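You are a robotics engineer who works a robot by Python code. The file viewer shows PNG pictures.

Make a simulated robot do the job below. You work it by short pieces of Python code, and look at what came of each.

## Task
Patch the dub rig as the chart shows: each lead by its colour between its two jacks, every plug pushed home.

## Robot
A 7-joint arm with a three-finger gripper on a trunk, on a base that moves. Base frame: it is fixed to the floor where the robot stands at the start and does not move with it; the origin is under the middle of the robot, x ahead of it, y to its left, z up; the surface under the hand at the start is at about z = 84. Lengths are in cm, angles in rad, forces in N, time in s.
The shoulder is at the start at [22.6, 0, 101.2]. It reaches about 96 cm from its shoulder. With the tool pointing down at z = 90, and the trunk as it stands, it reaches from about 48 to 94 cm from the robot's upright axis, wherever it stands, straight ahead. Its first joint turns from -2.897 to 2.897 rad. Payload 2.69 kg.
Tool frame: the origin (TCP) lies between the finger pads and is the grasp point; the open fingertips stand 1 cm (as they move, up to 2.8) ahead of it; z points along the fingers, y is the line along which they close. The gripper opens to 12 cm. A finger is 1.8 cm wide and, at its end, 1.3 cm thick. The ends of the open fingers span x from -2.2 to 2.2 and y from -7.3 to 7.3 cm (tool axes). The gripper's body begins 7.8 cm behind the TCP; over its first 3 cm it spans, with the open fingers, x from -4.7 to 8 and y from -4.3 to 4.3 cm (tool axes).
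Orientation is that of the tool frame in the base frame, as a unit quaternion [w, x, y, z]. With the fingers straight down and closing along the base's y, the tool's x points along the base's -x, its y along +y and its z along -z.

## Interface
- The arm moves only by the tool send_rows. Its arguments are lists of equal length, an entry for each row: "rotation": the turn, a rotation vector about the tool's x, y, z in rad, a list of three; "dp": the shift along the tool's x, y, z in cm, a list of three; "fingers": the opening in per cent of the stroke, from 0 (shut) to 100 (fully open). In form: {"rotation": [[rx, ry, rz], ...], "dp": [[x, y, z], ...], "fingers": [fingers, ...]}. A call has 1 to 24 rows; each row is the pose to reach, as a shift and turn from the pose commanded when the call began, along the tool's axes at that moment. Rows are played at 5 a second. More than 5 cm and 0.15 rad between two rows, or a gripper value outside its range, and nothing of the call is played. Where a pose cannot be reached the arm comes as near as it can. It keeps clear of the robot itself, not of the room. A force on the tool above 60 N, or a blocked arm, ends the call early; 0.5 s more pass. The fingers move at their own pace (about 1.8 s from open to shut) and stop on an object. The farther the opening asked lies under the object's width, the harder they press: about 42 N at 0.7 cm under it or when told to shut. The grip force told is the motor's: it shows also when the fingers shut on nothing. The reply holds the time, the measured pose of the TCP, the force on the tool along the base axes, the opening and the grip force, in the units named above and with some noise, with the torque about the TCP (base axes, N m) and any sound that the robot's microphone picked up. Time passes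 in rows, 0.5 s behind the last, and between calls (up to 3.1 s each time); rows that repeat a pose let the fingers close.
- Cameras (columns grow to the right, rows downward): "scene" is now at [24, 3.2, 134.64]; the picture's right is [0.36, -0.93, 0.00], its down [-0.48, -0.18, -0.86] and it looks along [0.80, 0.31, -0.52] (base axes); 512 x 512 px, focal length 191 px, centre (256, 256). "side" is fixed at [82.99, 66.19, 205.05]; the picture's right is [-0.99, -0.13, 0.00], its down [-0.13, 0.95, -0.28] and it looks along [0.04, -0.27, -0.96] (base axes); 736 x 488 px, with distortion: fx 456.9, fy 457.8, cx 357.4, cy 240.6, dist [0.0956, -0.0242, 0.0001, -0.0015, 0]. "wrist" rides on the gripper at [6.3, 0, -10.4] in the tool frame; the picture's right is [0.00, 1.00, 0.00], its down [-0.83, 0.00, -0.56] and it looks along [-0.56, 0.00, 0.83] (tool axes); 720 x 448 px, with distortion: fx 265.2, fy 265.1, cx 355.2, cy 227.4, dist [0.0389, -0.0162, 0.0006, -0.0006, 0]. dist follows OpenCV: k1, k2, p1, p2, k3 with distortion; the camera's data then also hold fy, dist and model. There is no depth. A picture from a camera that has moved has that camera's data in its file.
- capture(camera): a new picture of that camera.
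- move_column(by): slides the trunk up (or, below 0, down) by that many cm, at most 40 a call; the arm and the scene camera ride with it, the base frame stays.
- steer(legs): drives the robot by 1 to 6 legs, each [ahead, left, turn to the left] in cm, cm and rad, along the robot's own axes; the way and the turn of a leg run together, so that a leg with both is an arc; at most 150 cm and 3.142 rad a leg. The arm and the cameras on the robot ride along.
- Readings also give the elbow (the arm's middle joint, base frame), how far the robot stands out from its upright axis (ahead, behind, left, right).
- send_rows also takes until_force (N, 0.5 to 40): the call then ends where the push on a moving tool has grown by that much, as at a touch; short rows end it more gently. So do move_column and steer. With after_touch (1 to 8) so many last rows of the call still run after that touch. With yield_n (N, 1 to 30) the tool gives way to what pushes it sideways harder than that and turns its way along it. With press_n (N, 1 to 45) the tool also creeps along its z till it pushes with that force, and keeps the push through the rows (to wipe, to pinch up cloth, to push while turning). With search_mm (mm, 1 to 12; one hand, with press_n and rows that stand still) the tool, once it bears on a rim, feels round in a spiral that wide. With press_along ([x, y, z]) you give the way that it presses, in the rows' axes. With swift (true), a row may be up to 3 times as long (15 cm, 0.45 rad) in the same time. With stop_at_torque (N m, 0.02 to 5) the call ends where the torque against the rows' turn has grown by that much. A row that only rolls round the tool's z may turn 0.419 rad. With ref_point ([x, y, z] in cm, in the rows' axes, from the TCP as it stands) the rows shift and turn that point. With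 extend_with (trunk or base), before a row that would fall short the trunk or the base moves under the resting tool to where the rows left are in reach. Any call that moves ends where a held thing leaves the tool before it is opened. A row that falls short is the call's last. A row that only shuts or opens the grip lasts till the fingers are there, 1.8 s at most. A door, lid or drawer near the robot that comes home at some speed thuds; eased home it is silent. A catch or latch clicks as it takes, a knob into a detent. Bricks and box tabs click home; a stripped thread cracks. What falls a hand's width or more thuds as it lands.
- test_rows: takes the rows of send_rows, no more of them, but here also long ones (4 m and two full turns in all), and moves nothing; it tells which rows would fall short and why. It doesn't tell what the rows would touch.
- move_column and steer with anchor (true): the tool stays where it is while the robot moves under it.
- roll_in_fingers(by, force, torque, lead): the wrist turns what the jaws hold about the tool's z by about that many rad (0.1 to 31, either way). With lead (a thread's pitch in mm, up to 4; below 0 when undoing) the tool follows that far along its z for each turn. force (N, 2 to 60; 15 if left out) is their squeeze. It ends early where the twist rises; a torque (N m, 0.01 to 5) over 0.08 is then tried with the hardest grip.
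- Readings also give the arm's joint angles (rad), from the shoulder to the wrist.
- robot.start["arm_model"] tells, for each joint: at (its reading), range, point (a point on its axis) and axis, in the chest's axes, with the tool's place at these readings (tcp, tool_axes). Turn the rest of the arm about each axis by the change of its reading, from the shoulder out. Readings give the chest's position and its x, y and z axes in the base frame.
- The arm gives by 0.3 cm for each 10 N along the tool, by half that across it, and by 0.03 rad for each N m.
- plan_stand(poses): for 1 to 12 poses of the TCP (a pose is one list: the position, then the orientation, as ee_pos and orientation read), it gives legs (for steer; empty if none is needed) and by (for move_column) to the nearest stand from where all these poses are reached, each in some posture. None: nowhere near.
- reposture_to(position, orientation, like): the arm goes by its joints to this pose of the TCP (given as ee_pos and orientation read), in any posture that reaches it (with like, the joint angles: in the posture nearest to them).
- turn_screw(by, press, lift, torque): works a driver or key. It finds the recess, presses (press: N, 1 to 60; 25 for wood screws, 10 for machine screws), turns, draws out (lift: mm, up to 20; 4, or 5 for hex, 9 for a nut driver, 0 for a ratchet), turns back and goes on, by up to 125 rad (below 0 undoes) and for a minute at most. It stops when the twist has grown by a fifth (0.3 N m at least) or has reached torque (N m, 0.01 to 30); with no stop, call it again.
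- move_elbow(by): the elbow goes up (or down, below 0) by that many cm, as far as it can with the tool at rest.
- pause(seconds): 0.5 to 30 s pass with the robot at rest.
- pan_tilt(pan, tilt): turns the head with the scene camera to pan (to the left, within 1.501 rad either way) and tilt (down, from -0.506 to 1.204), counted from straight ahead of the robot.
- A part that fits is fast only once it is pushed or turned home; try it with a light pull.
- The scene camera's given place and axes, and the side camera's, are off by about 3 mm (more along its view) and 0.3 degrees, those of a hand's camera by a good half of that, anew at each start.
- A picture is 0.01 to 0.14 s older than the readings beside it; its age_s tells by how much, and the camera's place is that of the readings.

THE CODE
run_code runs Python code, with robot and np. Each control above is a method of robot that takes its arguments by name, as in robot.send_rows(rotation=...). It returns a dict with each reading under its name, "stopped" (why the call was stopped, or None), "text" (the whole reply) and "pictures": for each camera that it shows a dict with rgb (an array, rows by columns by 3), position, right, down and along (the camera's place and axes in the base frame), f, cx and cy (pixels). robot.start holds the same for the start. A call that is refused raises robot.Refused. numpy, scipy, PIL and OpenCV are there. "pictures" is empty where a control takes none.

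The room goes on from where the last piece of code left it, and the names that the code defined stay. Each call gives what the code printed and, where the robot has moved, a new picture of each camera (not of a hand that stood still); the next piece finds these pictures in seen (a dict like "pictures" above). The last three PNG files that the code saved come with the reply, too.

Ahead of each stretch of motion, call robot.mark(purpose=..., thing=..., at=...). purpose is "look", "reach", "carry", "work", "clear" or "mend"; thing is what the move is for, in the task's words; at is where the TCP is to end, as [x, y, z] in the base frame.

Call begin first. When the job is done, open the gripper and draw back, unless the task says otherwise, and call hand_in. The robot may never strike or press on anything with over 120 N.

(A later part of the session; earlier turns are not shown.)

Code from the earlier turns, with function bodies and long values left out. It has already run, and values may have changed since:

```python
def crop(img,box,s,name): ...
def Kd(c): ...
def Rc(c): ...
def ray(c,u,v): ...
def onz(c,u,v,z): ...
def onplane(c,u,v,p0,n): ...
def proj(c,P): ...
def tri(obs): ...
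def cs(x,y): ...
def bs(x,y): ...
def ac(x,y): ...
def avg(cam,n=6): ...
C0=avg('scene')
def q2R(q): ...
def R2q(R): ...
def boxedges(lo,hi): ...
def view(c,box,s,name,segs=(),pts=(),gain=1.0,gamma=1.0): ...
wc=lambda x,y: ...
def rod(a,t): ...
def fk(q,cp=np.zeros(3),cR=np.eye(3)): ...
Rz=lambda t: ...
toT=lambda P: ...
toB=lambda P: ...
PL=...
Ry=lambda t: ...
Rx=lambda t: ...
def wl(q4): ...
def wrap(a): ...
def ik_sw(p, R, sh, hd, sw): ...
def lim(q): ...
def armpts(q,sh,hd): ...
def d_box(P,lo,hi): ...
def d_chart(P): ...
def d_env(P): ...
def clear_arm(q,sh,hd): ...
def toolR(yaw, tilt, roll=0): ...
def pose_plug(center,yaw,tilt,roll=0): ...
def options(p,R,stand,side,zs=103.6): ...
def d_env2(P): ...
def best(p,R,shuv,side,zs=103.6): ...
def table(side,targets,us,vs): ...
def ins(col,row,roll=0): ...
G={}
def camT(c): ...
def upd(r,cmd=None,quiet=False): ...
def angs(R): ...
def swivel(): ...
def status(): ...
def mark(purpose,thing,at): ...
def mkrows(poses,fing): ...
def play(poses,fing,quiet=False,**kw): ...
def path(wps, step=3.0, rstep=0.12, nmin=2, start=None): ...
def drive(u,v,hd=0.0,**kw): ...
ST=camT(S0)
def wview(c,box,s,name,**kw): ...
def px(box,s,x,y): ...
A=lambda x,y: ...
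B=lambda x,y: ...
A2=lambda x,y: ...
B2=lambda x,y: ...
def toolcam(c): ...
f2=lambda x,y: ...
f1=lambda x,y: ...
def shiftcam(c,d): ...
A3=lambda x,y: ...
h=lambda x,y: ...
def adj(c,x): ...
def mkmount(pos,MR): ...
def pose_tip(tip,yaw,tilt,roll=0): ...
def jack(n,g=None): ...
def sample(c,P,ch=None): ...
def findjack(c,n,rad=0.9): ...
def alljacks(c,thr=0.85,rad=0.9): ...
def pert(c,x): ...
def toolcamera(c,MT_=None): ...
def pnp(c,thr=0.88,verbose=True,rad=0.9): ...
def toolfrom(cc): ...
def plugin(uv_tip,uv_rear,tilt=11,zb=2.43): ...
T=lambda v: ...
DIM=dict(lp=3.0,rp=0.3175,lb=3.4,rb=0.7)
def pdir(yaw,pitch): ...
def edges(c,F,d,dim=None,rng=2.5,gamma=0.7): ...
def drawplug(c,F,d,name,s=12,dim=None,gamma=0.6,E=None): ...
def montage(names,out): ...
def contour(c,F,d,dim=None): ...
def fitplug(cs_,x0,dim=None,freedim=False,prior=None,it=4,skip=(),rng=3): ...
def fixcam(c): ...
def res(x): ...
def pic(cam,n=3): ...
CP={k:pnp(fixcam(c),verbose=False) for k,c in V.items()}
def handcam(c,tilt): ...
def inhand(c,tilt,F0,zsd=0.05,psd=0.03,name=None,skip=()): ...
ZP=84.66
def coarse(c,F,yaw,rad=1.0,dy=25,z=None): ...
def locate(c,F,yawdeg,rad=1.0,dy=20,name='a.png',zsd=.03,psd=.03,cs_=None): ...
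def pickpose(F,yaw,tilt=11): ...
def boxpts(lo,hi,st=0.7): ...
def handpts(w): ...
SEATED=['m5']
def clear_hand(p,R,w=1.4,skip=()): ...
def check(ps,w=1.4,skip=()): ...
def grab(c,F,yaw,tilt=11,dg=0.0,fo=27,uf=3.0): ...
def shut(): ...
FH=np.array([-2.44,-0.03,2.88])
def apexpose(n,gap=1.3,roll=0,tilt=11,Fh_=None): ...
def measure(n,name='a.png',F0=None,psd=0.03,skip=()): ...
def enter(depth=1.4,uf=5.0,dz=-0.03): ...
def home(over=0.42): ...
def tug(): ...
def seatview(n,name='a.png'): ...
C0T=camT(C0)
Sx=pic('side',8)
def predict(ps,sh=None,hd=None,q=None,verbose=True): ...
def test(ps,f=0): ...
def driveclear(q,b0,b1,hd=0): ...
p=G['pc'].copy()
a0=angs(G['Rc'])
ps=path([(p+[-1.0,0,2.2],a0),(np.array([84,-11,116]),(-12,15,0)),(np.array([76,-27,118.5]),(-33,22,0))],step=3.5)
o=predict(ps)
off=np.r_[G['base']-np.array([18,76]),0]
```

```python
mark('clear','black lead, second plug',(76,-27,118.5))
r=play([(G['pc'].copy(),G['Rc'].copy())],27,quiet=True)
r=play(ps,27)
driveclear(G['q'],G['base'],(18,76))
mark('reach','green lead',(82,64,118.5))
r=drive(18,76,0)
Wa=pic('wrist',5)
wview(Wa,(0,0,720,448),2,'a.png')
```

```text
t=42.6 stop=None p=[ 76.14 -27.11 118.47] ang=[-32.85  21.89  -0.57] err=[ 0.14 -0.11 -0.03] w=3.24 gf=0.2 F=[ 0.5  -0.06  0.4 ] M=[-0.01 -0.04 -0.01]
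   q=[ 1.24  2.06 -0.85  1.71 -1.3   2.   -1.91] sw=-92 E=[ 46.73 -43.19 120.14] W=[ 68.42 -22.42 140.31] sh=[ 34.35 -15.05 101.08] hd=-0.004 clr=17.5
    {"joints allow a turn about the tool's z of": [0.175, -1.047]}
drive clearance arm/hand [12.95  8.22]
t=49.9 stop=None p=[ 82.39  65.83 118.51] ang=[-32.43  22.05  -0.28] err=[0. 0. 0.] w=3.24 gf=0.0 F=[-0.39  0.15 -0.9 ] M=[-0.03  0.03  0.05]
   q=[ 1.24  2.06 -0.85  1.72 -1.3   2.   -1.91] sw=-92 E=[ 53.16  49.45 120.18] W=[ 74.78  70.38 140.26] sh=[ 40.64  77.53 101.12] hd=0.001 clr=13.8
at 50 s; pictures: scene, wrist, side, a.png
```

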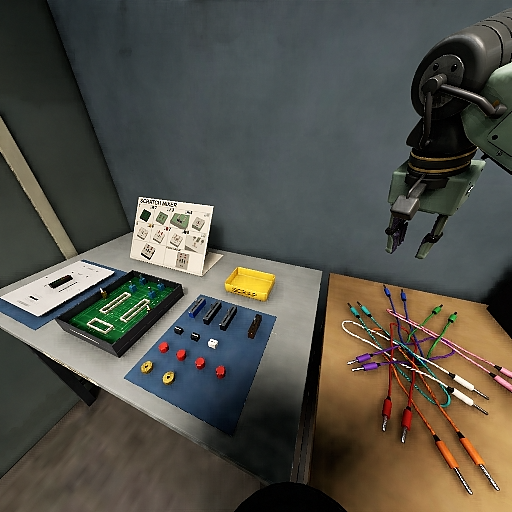

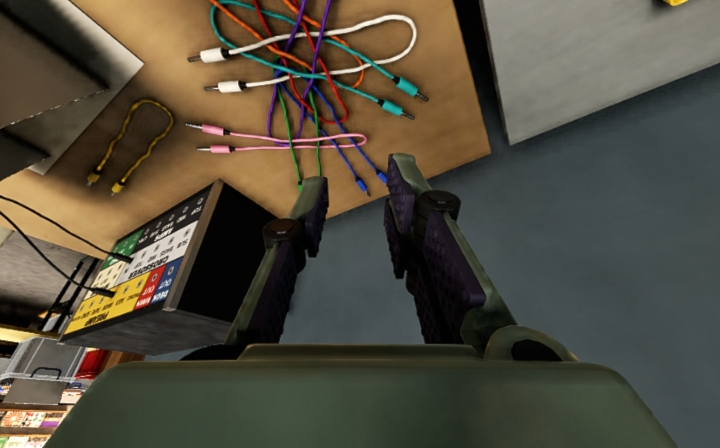

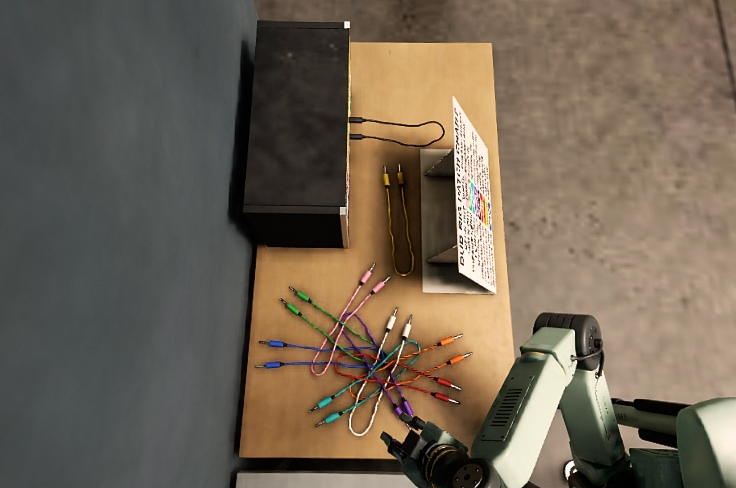

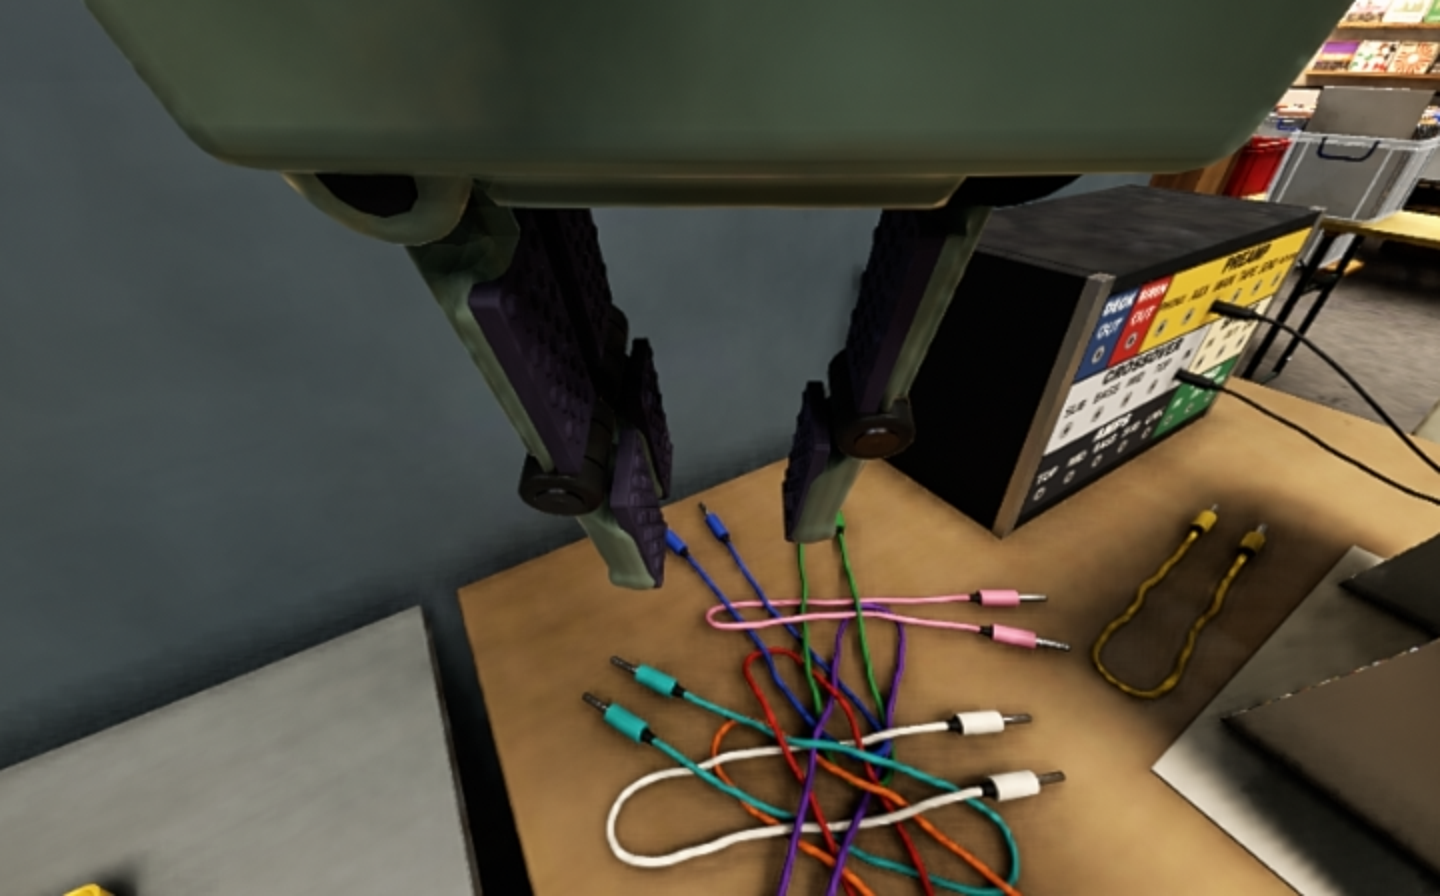

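```python
mark('look','pile of leads',G['p'])
r=robot.pan_tilt(pan=-0.35,tilt=0.6);upd(r,(G['pc'],G['Rc']),quiet=True)
wview(Wa,(210,0,400,190),6,'a.png',gamma=0.8)
Ca=pic('scene',5)
view(Ca,(170,220,370,420),6,'b.png',gamma=0.9)
```

```text
at 51 s; pictures: scene, wrist, side, a.png, b.png
```

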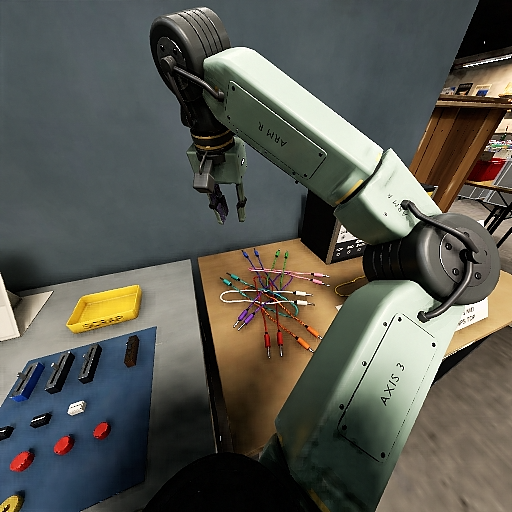

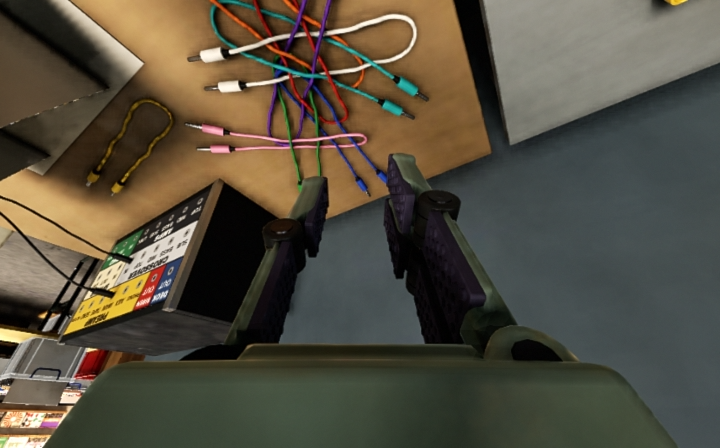

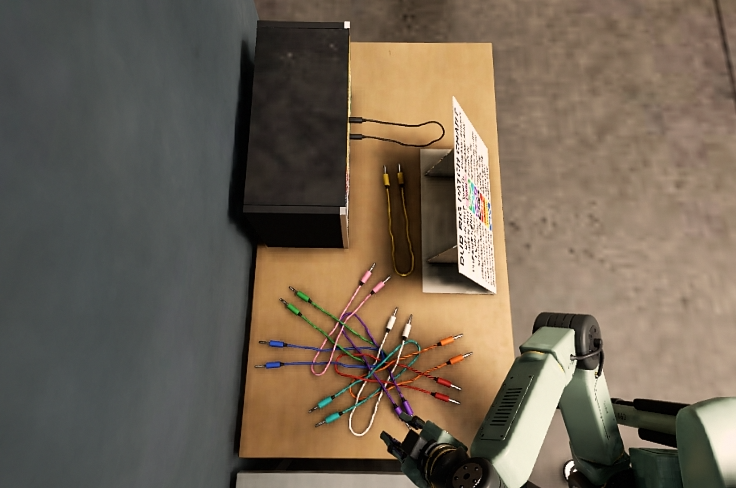

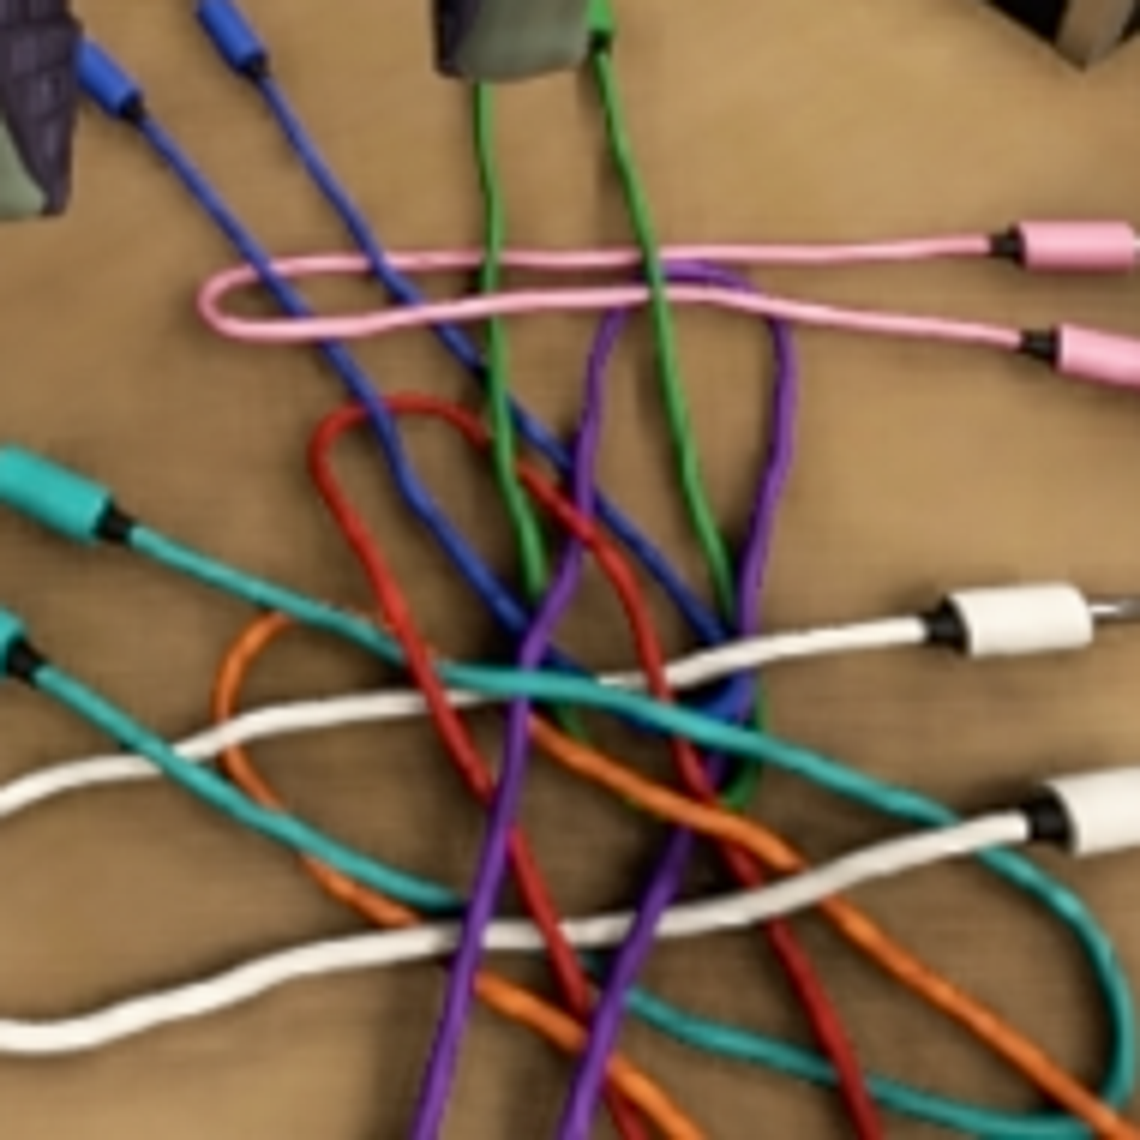

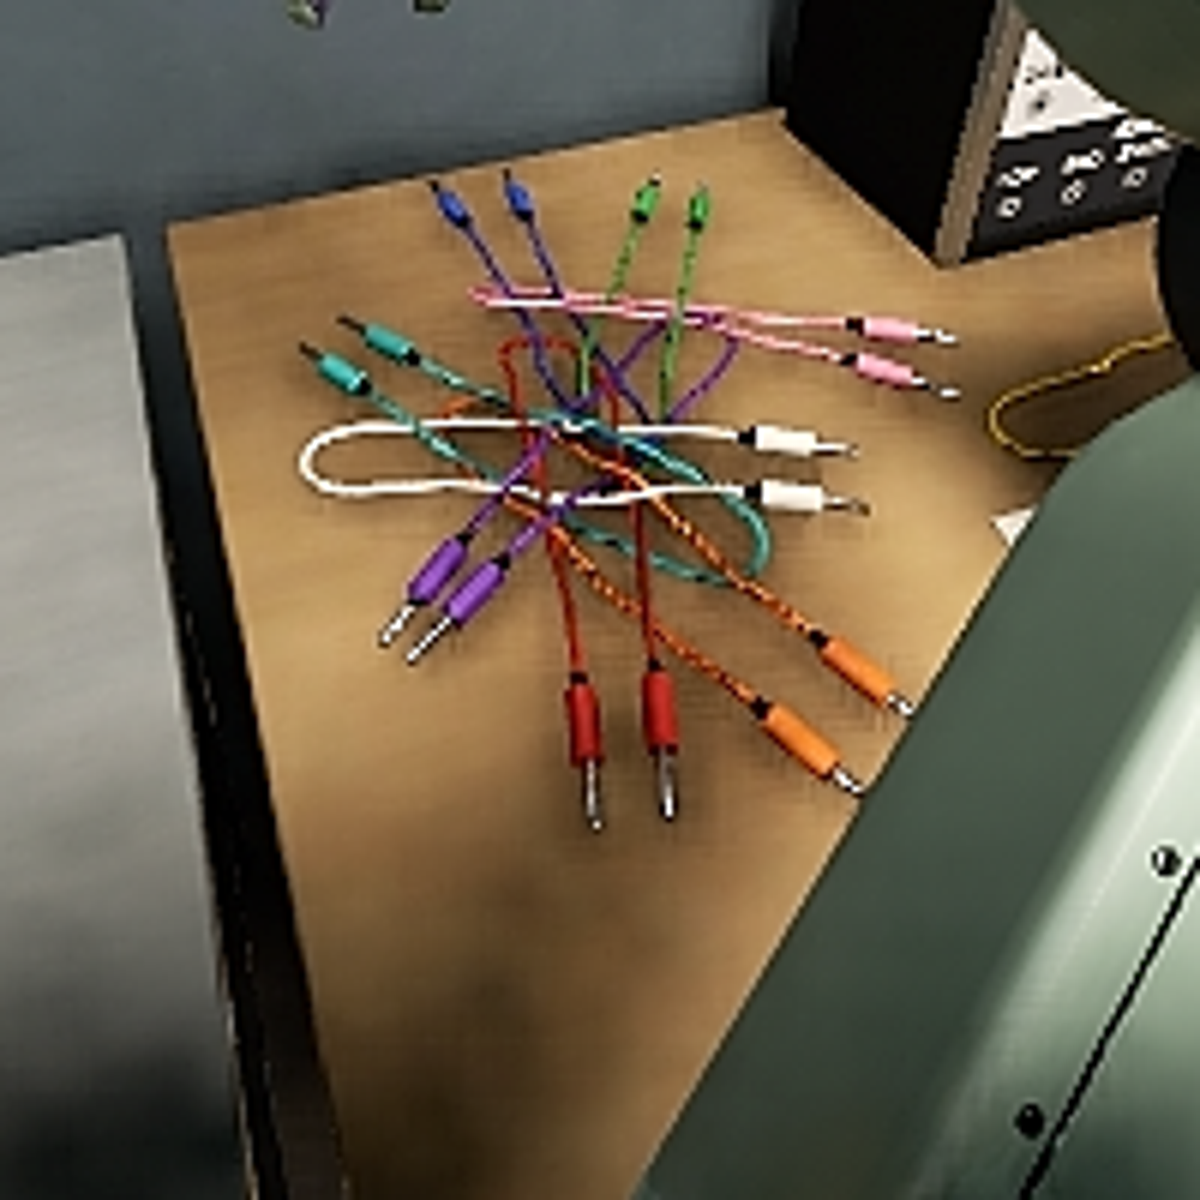

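```python
def hoverpath(F,yaw,via=(),h=2.6,step=3.5,pre=6.0):
    pg,Rg=pickpose(F,yaw);return path(list(via)+[(pg+[0,0,h+pre]-0.6*pdir(np.radians(yaw),0),(yaw,11,0)),(pg+[0,0,h],(yaw,11,0))],step=step),pg
F=np.array([106.3,35.85,ZP]);yaw=-34
ps,pg=hoverpath(F,yaw,[(np.array([94,50,108]),(-33,16,0))])
check(ps,3.2);o=predict(ps);test(ps,27)
assert min(x[2] for x in o)>3
mark('reach','green lead, first plug',pg)
r=play(ps,27)
Wh=pic('wrist',3);F,yaw=locate(Wh,F,yaw)
```

```text
n 16 {'wrist-chart': 31.1}
pred q_end [ 0.85  1.7  -1.42  0.57 -1.69  1.58 -2.83] sw [-92, -95, -96, -96, -96, -96, -96, -96] -96 min clr 8.8 min lim 0.02
every row is in reach
t=54.9 stop=None p=[103.56  37.36  89.46] ang=[-33.99  10.71  -0.11] err=[-0.17 -0.23 -0.27] w=3.24 gf=0.1 F=[-0.09  0.11 -0.6 ] M=[ 0.01 -0.02 -0.02]
   q=[ 0.85  1.69 -1.39  0.56 -1.72  1.58 -2.84] sw=-98 E=[ 66.9   53.05 105.98] W=[ 99.86  39.72 112.63] sh=[ 40.67  77.48 101.11] hd=0.001 clr=10.4
    {"joints allow a turn about the tool's z of": [5.76, -0.175]}
plug F [106.53  36.25  84.8 ] yaw,pitch [-33.53  -1.34] rms 0.55
at 55 s; pictures: scene, wrist, side, a.png
```

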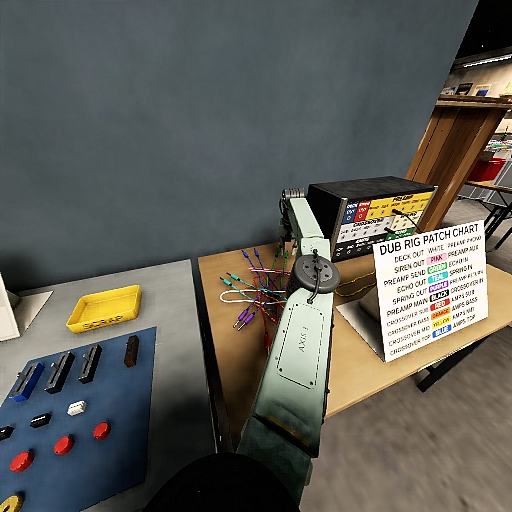

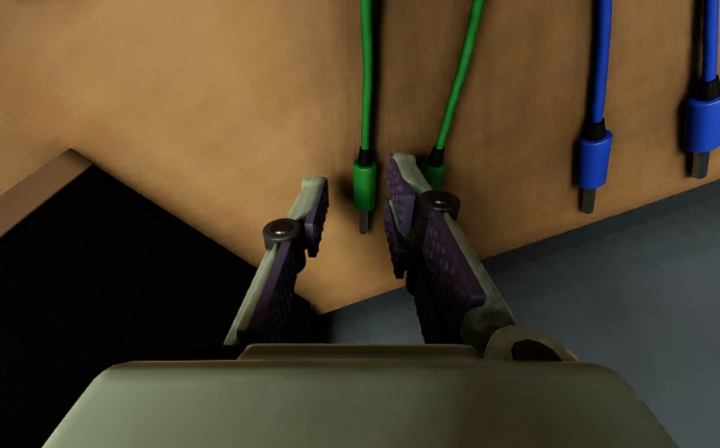

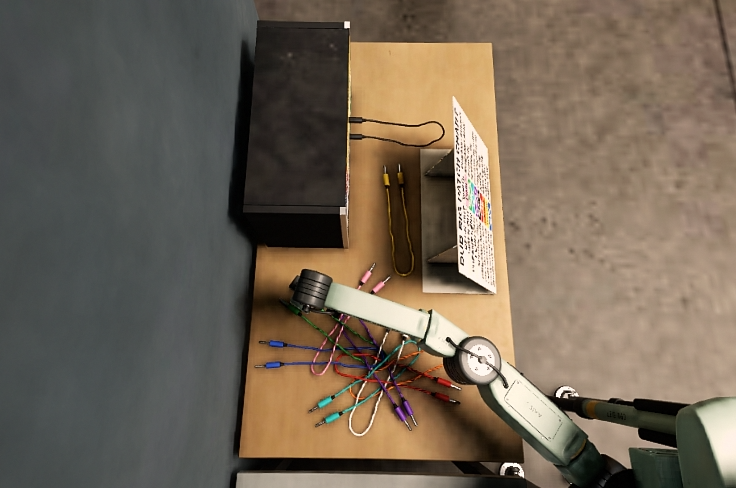

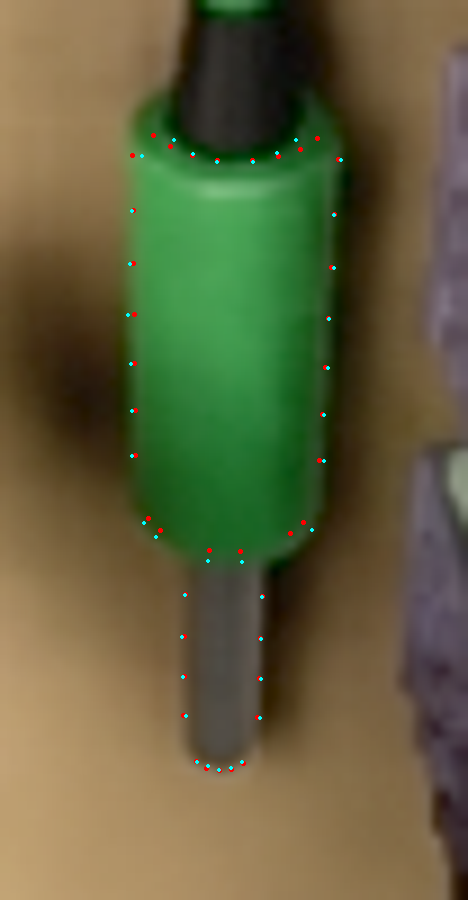

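```python
_contour=contour
DIM['rr']=0.47;G['colour']=True
def contour(c,F,d,dim=None):
    m=dim or DIM;P,Tn,K=_contour(c,F,d,dim)
    if not G['colour']: return P,Tn,K
    o=np.array(c['position'])-F;oa=o@d;op=o-oa*d;e1=op/np.linalg.norm(op);e2=np.cross(d,e1)
    if oa>-m['lb']: return P,Tn,K
    a=np.radians([-70,-50,-30,-10,10,30,50,70])[:,None];i=K=='br'
    P[i]=F-m['lb']*d+DIM['rr']*(np.cos(a)*e1+np.sin(a)*e2);Tn[i]=-np.sin(a)*e1+np.cos(a)*e2
    return P,Tn,K
for rr in (0.42,0.46,0.5):
    DIM['rr']=rr
    x,sd,E,rms=fitplug([Wh],[106.6,36.2,84.7,np.radians(-33.5),0],prior=lambda y:[(y[2]-ZP)/.3,y[4]/.05],rng=2);print(rr,x,np.degrees(x[3:5]),rms)
DIM['rr']=0.46
x,sd,E,rms=fitplug([Wh],[106.6,36.2,84.7,np.radians(-33.5),0],prior=lambda y:[(y[2]-ZP)/.3,y[4]/.05],rng=2);drawplug(Wh,x[:3],pdir(*x[3:5]),'a.png',E=E[0])
print(toolfrom(Wh)[0],angs(toolfrom(Wh)[1]),G['p'],armpts(G['q'],G['sh'],G['hd'])[3])
print(onz(Wh,72,149,83.96))
```

```text
0.42 [106.48  36.27  84.98  -0.58  -0.08] [-33.23  -4.44] 0.22030570597326796
0.46 [106.44  36.29  85.01  -0.58  -0.07] [-33.24  -4.19] 0.22690148317823988
0.5 [106.39  36.33  85.07  -0.58  -0.07] [-33.29  -4.01] 0.28215275709944065
[103.64  37.55  89.53] [-33.48  10.88  -0.26] [103.56  37.36  89.46] [103.53  37.25  89.51]
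[93.72 23.48 83.96]
at 55 s; pictures: a.png
```

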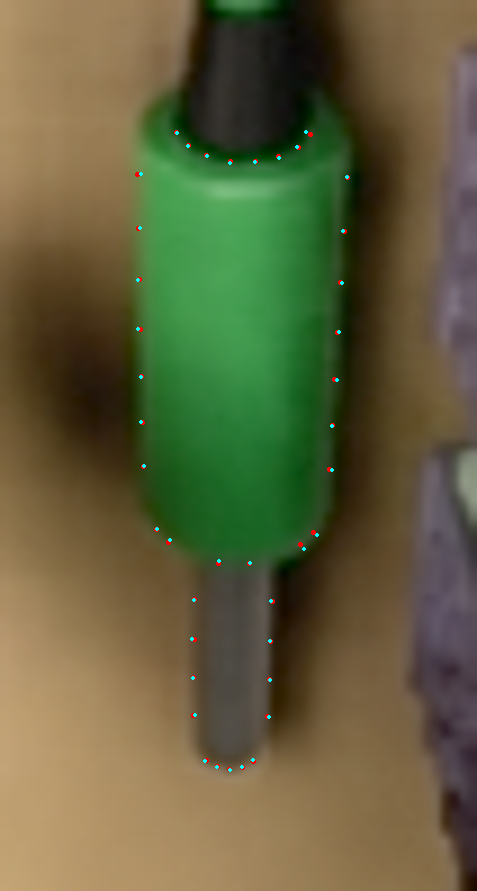

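```python
DIM['rr']=0.43
for zs in (0.02,):
    x,sd,E,rms=fitplug([Wh],[106.6,36.2,84.7,np.radians(-33.5),0],prior=lambda y:[(y[2]-ZP)/.005,y[4]/.1],rng=2);print('green',x,np.degrees(x[3:5]),rms)
    xg=x
    x,sd,E,rms=fitplug([Wh],[106.6,36.2,84.7,np.radians(-33.5),0],prior=lambda y:[(y[2]-ZP)/.005,y[4]/.1],rng=2,skip=('bs','ps'));print('green ends',x,np.degrees(x[3:5]),rms)
G['colour']=False
for k in ('W2','W3'):
    x,sd,E,rms=fitplug([CP[k]],[83.68,-7.79,84.66,.41,0],prior=lambda y:[(y[2]-ZP)/.3,y[4]/.1],rng=2);print('black free',x,np.degrees(x[3:5]),rms)
G['colour']=True
for nm,uv,y in [('blue1',(591,182),-5),('blue2',(703,143),5)]:
    F1,y1=coarse(Wh,onz(Wh,*uv,ZP),np.radians(y),1.0,15)
    x,sd,E,rms=fitplug([Wh],[*F1,y1,0],prior=lambda y:[(y[2]-ZP)/.3,y[4]/.1],rng=2);print(nm,x,np.degrees(x[3:5]),rms)
    x,sd,E,rms=fitplug([Wh],[*F1,y1,0],prior=lambda y:[(y[2]-ZP)/.005,y[4]/.1],rng=2);print(nm,x,np.degrees(x[3:5]),rms)
```

```text
green [106.71  36.13  84.66  -0.58  -0.05] [-33.31  -2.99] 0.29252263575302867
green ends [106.71  36.13  84.66  -0.58  -0.05] [-33.24  -2.97] 0.16763036463744083
black free [83.63 -7.81 84.72  0.41 -0.01] [23.22 -0.49] 0.2002093047787911
black free [83.73 -7.77 84.59  0.41  0.  ] [23.32  0.25] 0.20371793653790565
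blue1 [112.74  49.04  84.97  -0.08  -0.02] [-4.79 -1.42] 0.19449847767909462
blue1 [113.11  49.2   84.66  -0.1   -0.01] [-5.58 -0.36] 0.33234148761642474
blue2 [112.23  53.58  85.77   0.19  -0.05] [10.8  -3.14] 0.4974060806469162
blue2 [113.53  54.46  84.66   0.16   0.02] [9.21 0.87] 0.44698025256793017
at 55 s; pictures: none, as the robot has not moved
```

```python
F=np.array([106.62,36.19,ZP]);yaw=-33.3
if grab(Wh,F,yaw):
    Wt_=pic('wrist',3);print('cam-tool at touch',toolfrom(Wt_)[0],angs(toolfrom(Wt_)[1]))
    x,sd,E,rms=fitplug([Wt_,Wh],[*F,np.radians(yaw),-.05],rng=2);print('two views',x,np.degrees(x[3:5]),rms)
    shut();Wg=pic('wrist',3);Fh,dh=inhand(Wg,11,FH,zsd=0.01,psd=.1,name='a.png')
```

```text
delta [ 0.38  0.34 -2.4 ]
touch [103.97  37.92  87.2 ] [-0.36  0.35 -0.4 ]
cam-tool at touch [104.01  37.99  87.2 ] [-33.53  10.95   0.05]
two views [106.53  36.24  84.89  -0.58  -0.07] [-33.28  -3.97] 0.2912933540749725
t=58.8 stop=None p=[103.93  37.84  87.15] ang=[-34.16  10.94   0.29] err=[-0.04 -0.08  0.08] w=1.46 gf=41.4 F=[0.21 0.88 0.6 ] M=[-0.02  0.01  0.  ]
   q=[ 0.86  1.66 -1.41  0.6  -1.73  1.55 -2.81] sw=-97 E=[ 66.78  52.71 104.71] W=[100.34  40.36 110.19] sh=[ 40.67  77.48 101.11] hd=0.001 clr=10.5
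    {"joints allow a turn about the tool's z of": [5.76, -0.175]}
in hand: F [-2.69 -0.01  2.93] yaw,pitch [-0.78 -3.05] dz 0.0 rms 0.51
at 59 s; pictures: scene, wrist, side, a.png
```

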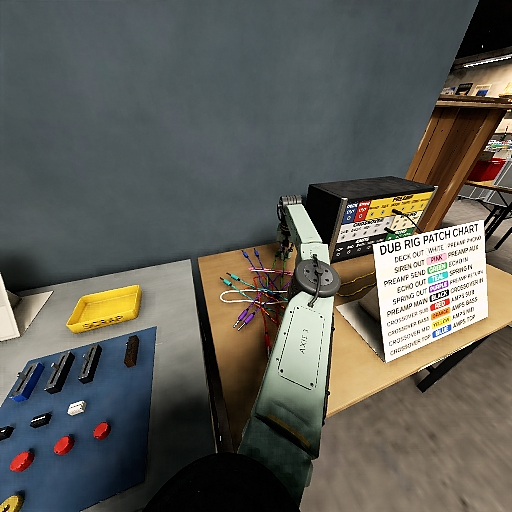

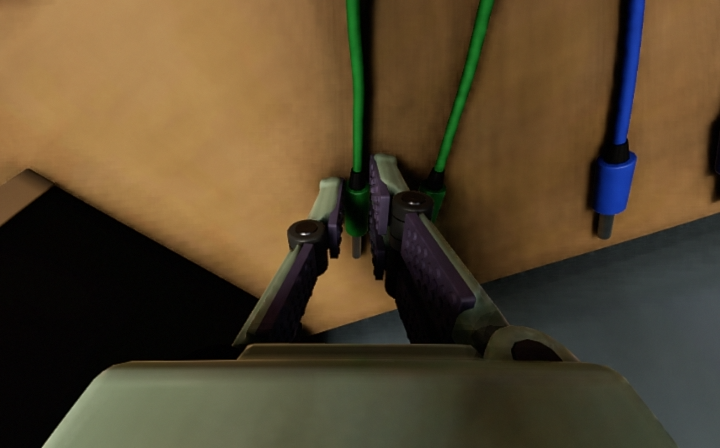

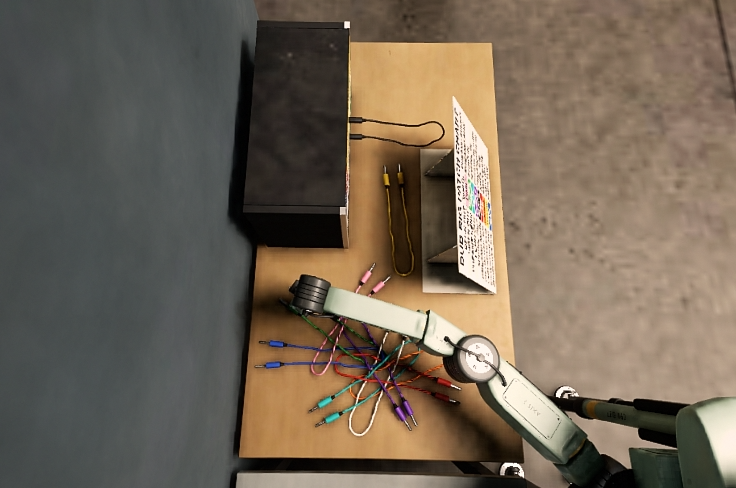

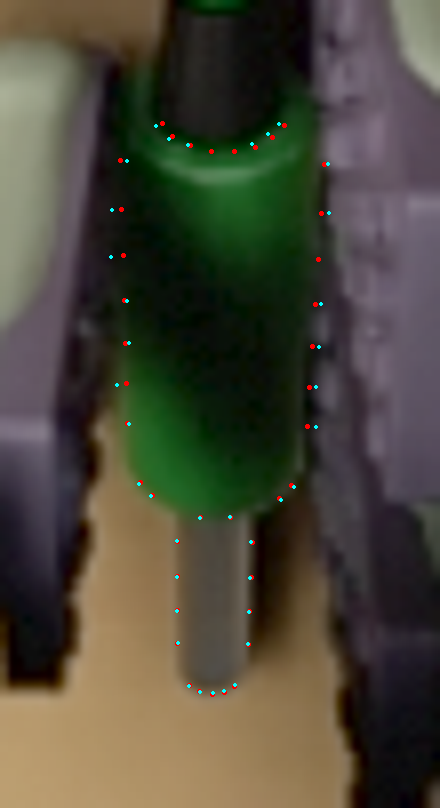

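```python
GRIP=dict(Fh=Fh.copy(),dh=dh.copy())
p=G['pc'].copy();a0=angs(G['Rc'])
ps=path([(p+[0,0,3],a0+[0,3,0]),(np.array([103,38.5,103]),(-34,35,0)),(np.array([98,42,119]),(-33,60,0))],step=2.2,rstep=.08)
check(ps);o=predict(ps);test(ps)
mark('carry','green lead, out of the pile',(87,54,156))
r=play(ps,0)
def pileview(name='a.png'):
    view(pic('side',3),(235,230,525,470),4.2,name,gamma=0.9)
pileview();view(pic('scene',3),(150,120,400,400),4,'b.png',gamma=0.9)
```

```text
n 17 {'wrist-chart': 27.2}
pred q_end [ 1.38  1.87 -1.07  1.58 -2.03  1.34 -2.31] sw [-97, -97, -97, -97, -97, -97, -97, -97, -97] -97 min clr 6.1 min lim 0.22
every row is in reach
t=62.6 stop=None p=[ 98.01  41.84 118.94] ang=[-32.79  60.15  -0.36] err=[ 0.01 -0.16 -0.06] w=1.46 gf=41.4 F=[-0.67 -0.52 -2.1 ] M=[-0.01 -0.01  0.  ]
   q=[ 1.42  1.92 -1.12  1.59 -1.97  1.28 -2.28] sw=-93 E=[ 49.01  45.12 115.02] W=[ 80.72  52.77 130.66] sh=[ 40.67  77.48 101.17] hd=0.001 clr=13.0
    {"joints allow a turn about the tool's z of": [5.76, -0.524]}
at 63 s; pictures: scene, wrist, side, a.png, b.png
```

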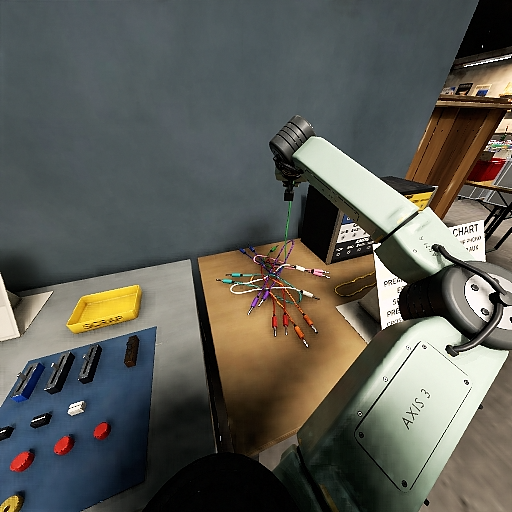

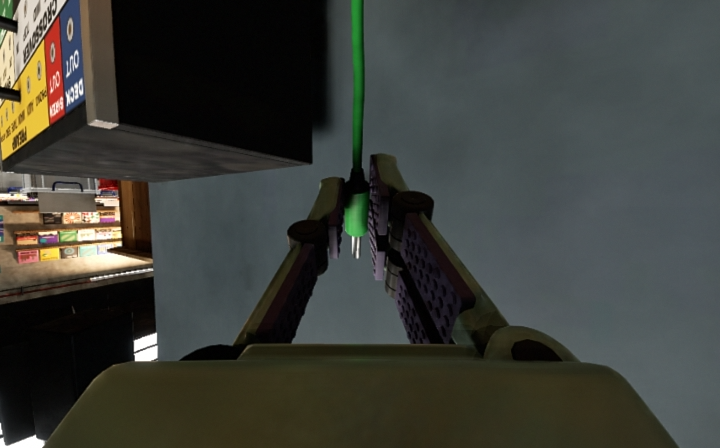

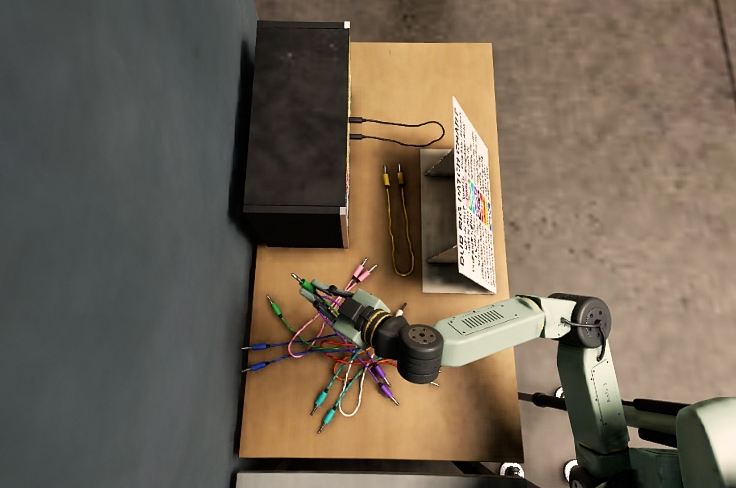

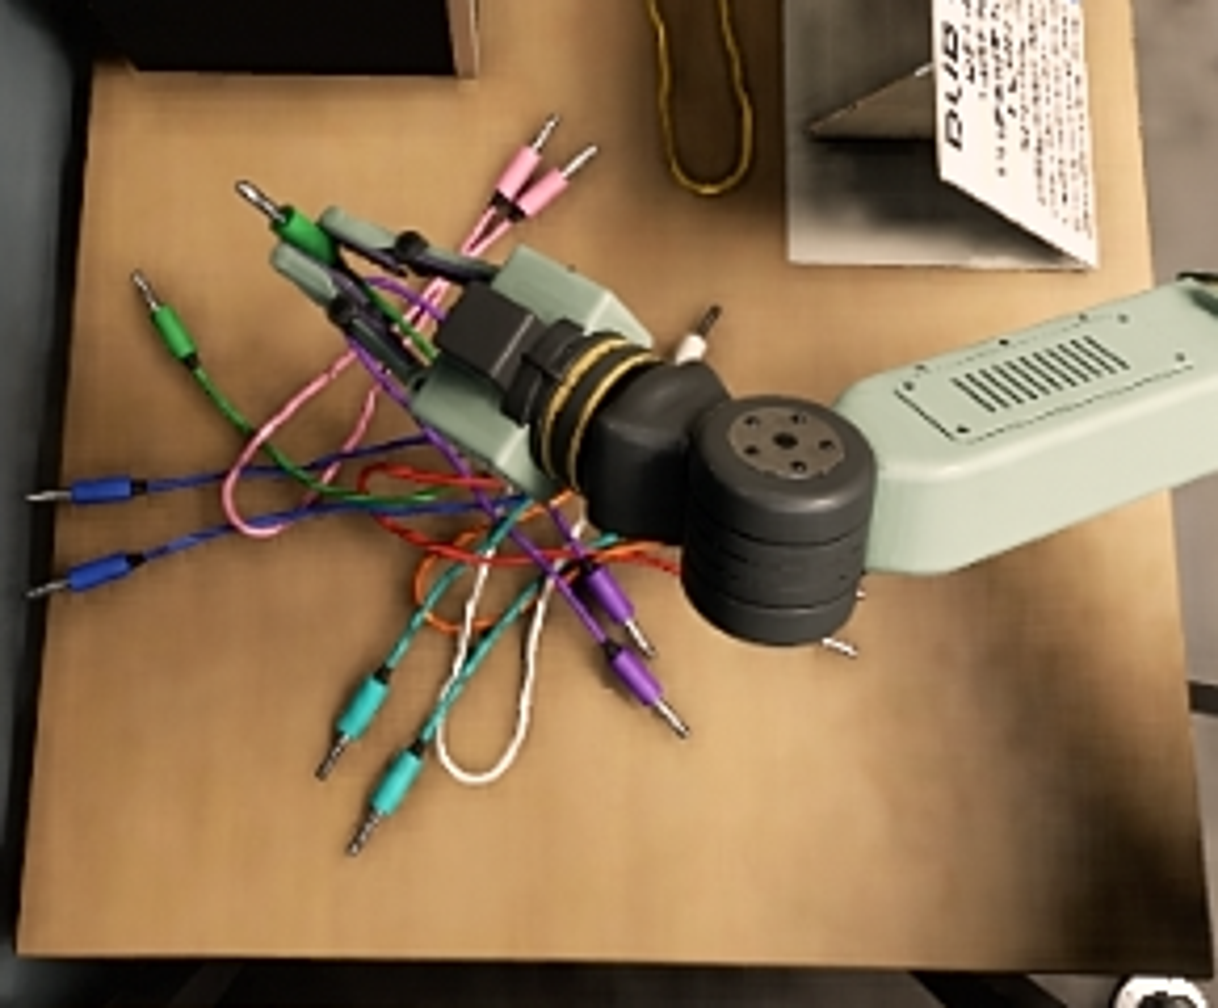

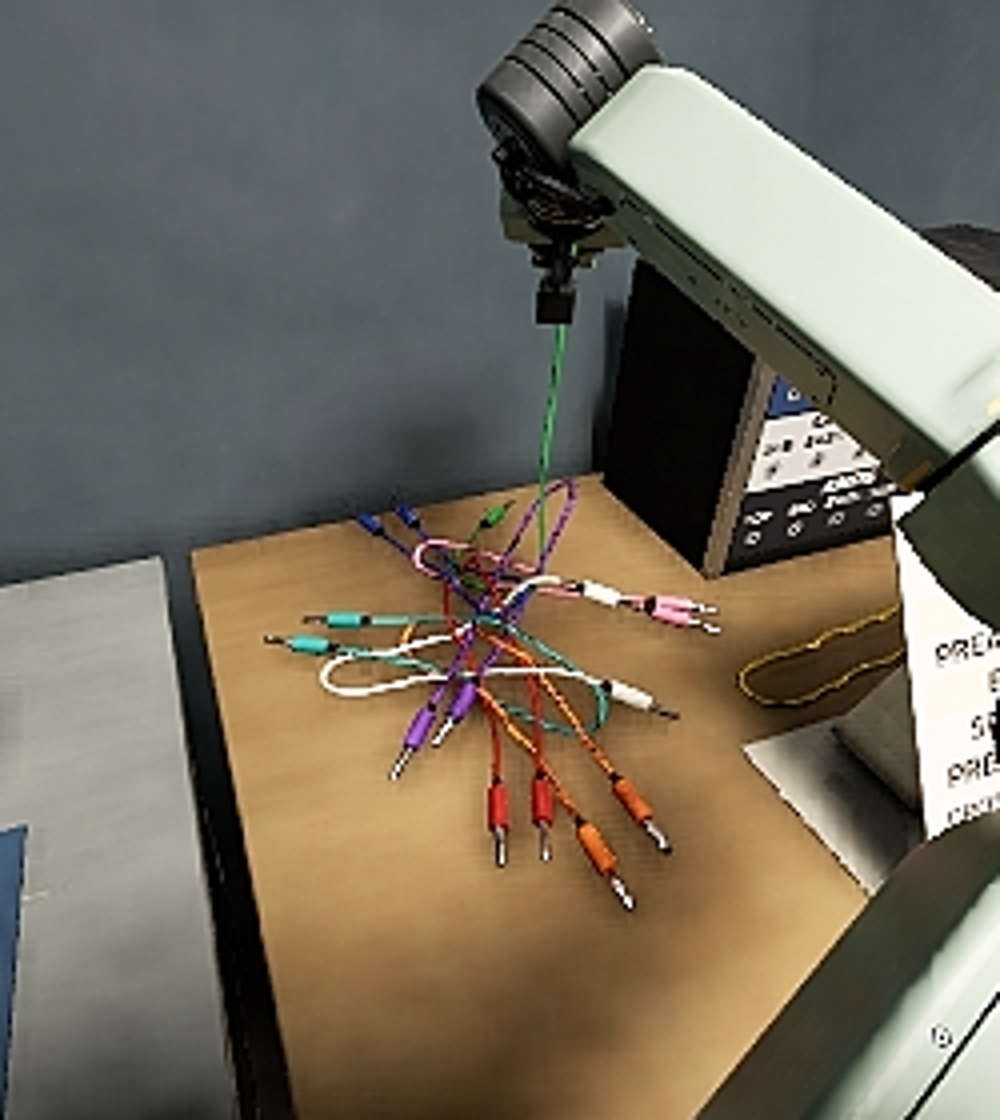

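```python
ps=path([(np.array([89,49,123]),(-27,66,0)),(np.array([80,57,129]),(-18,72,0))],step=2.0,rstep=.08)
o=predict(ps);test(ps)
r=play(ps,0)
pileview();view(pic('scene',3),(150,150,400,400),4.4,'b.png',gamma=0.9)
```

```text
pred q_end [ 1.74  1.89 -0.59  2.11 -1.73  1.38 -2.24] sw [-93, -93, -93, -93, -96, -99, -102, -103] -103 min clr 13.4 min lim 0.23
every row is in reach
t=66.5 stop=None p=[ 79.96  56.84 128.88] ang=[-17.51  71.93  -0.11] err=[-0.04 -0.16 -0.12] w=1.46 gf=42.0 F=[ 0.43  0.25 -2.5 ] M=[-0.02 -0.02  0.02]
   q=[ 1.75  1.88 -0.58  2.11 -1.72  1.38 -2.25] sw=-104 E=[ 36.81  44.17 114.76] W=[ 58.57  63.56 136.19] sh=[ 40.66  77.46 101.14] hd=0.001 clr=13.8
    {"joints allow a turn about the tool's z of": [5.411, -0.698]}
at 67 s; pictures: scene, wrist, side, a.png, b.png
```

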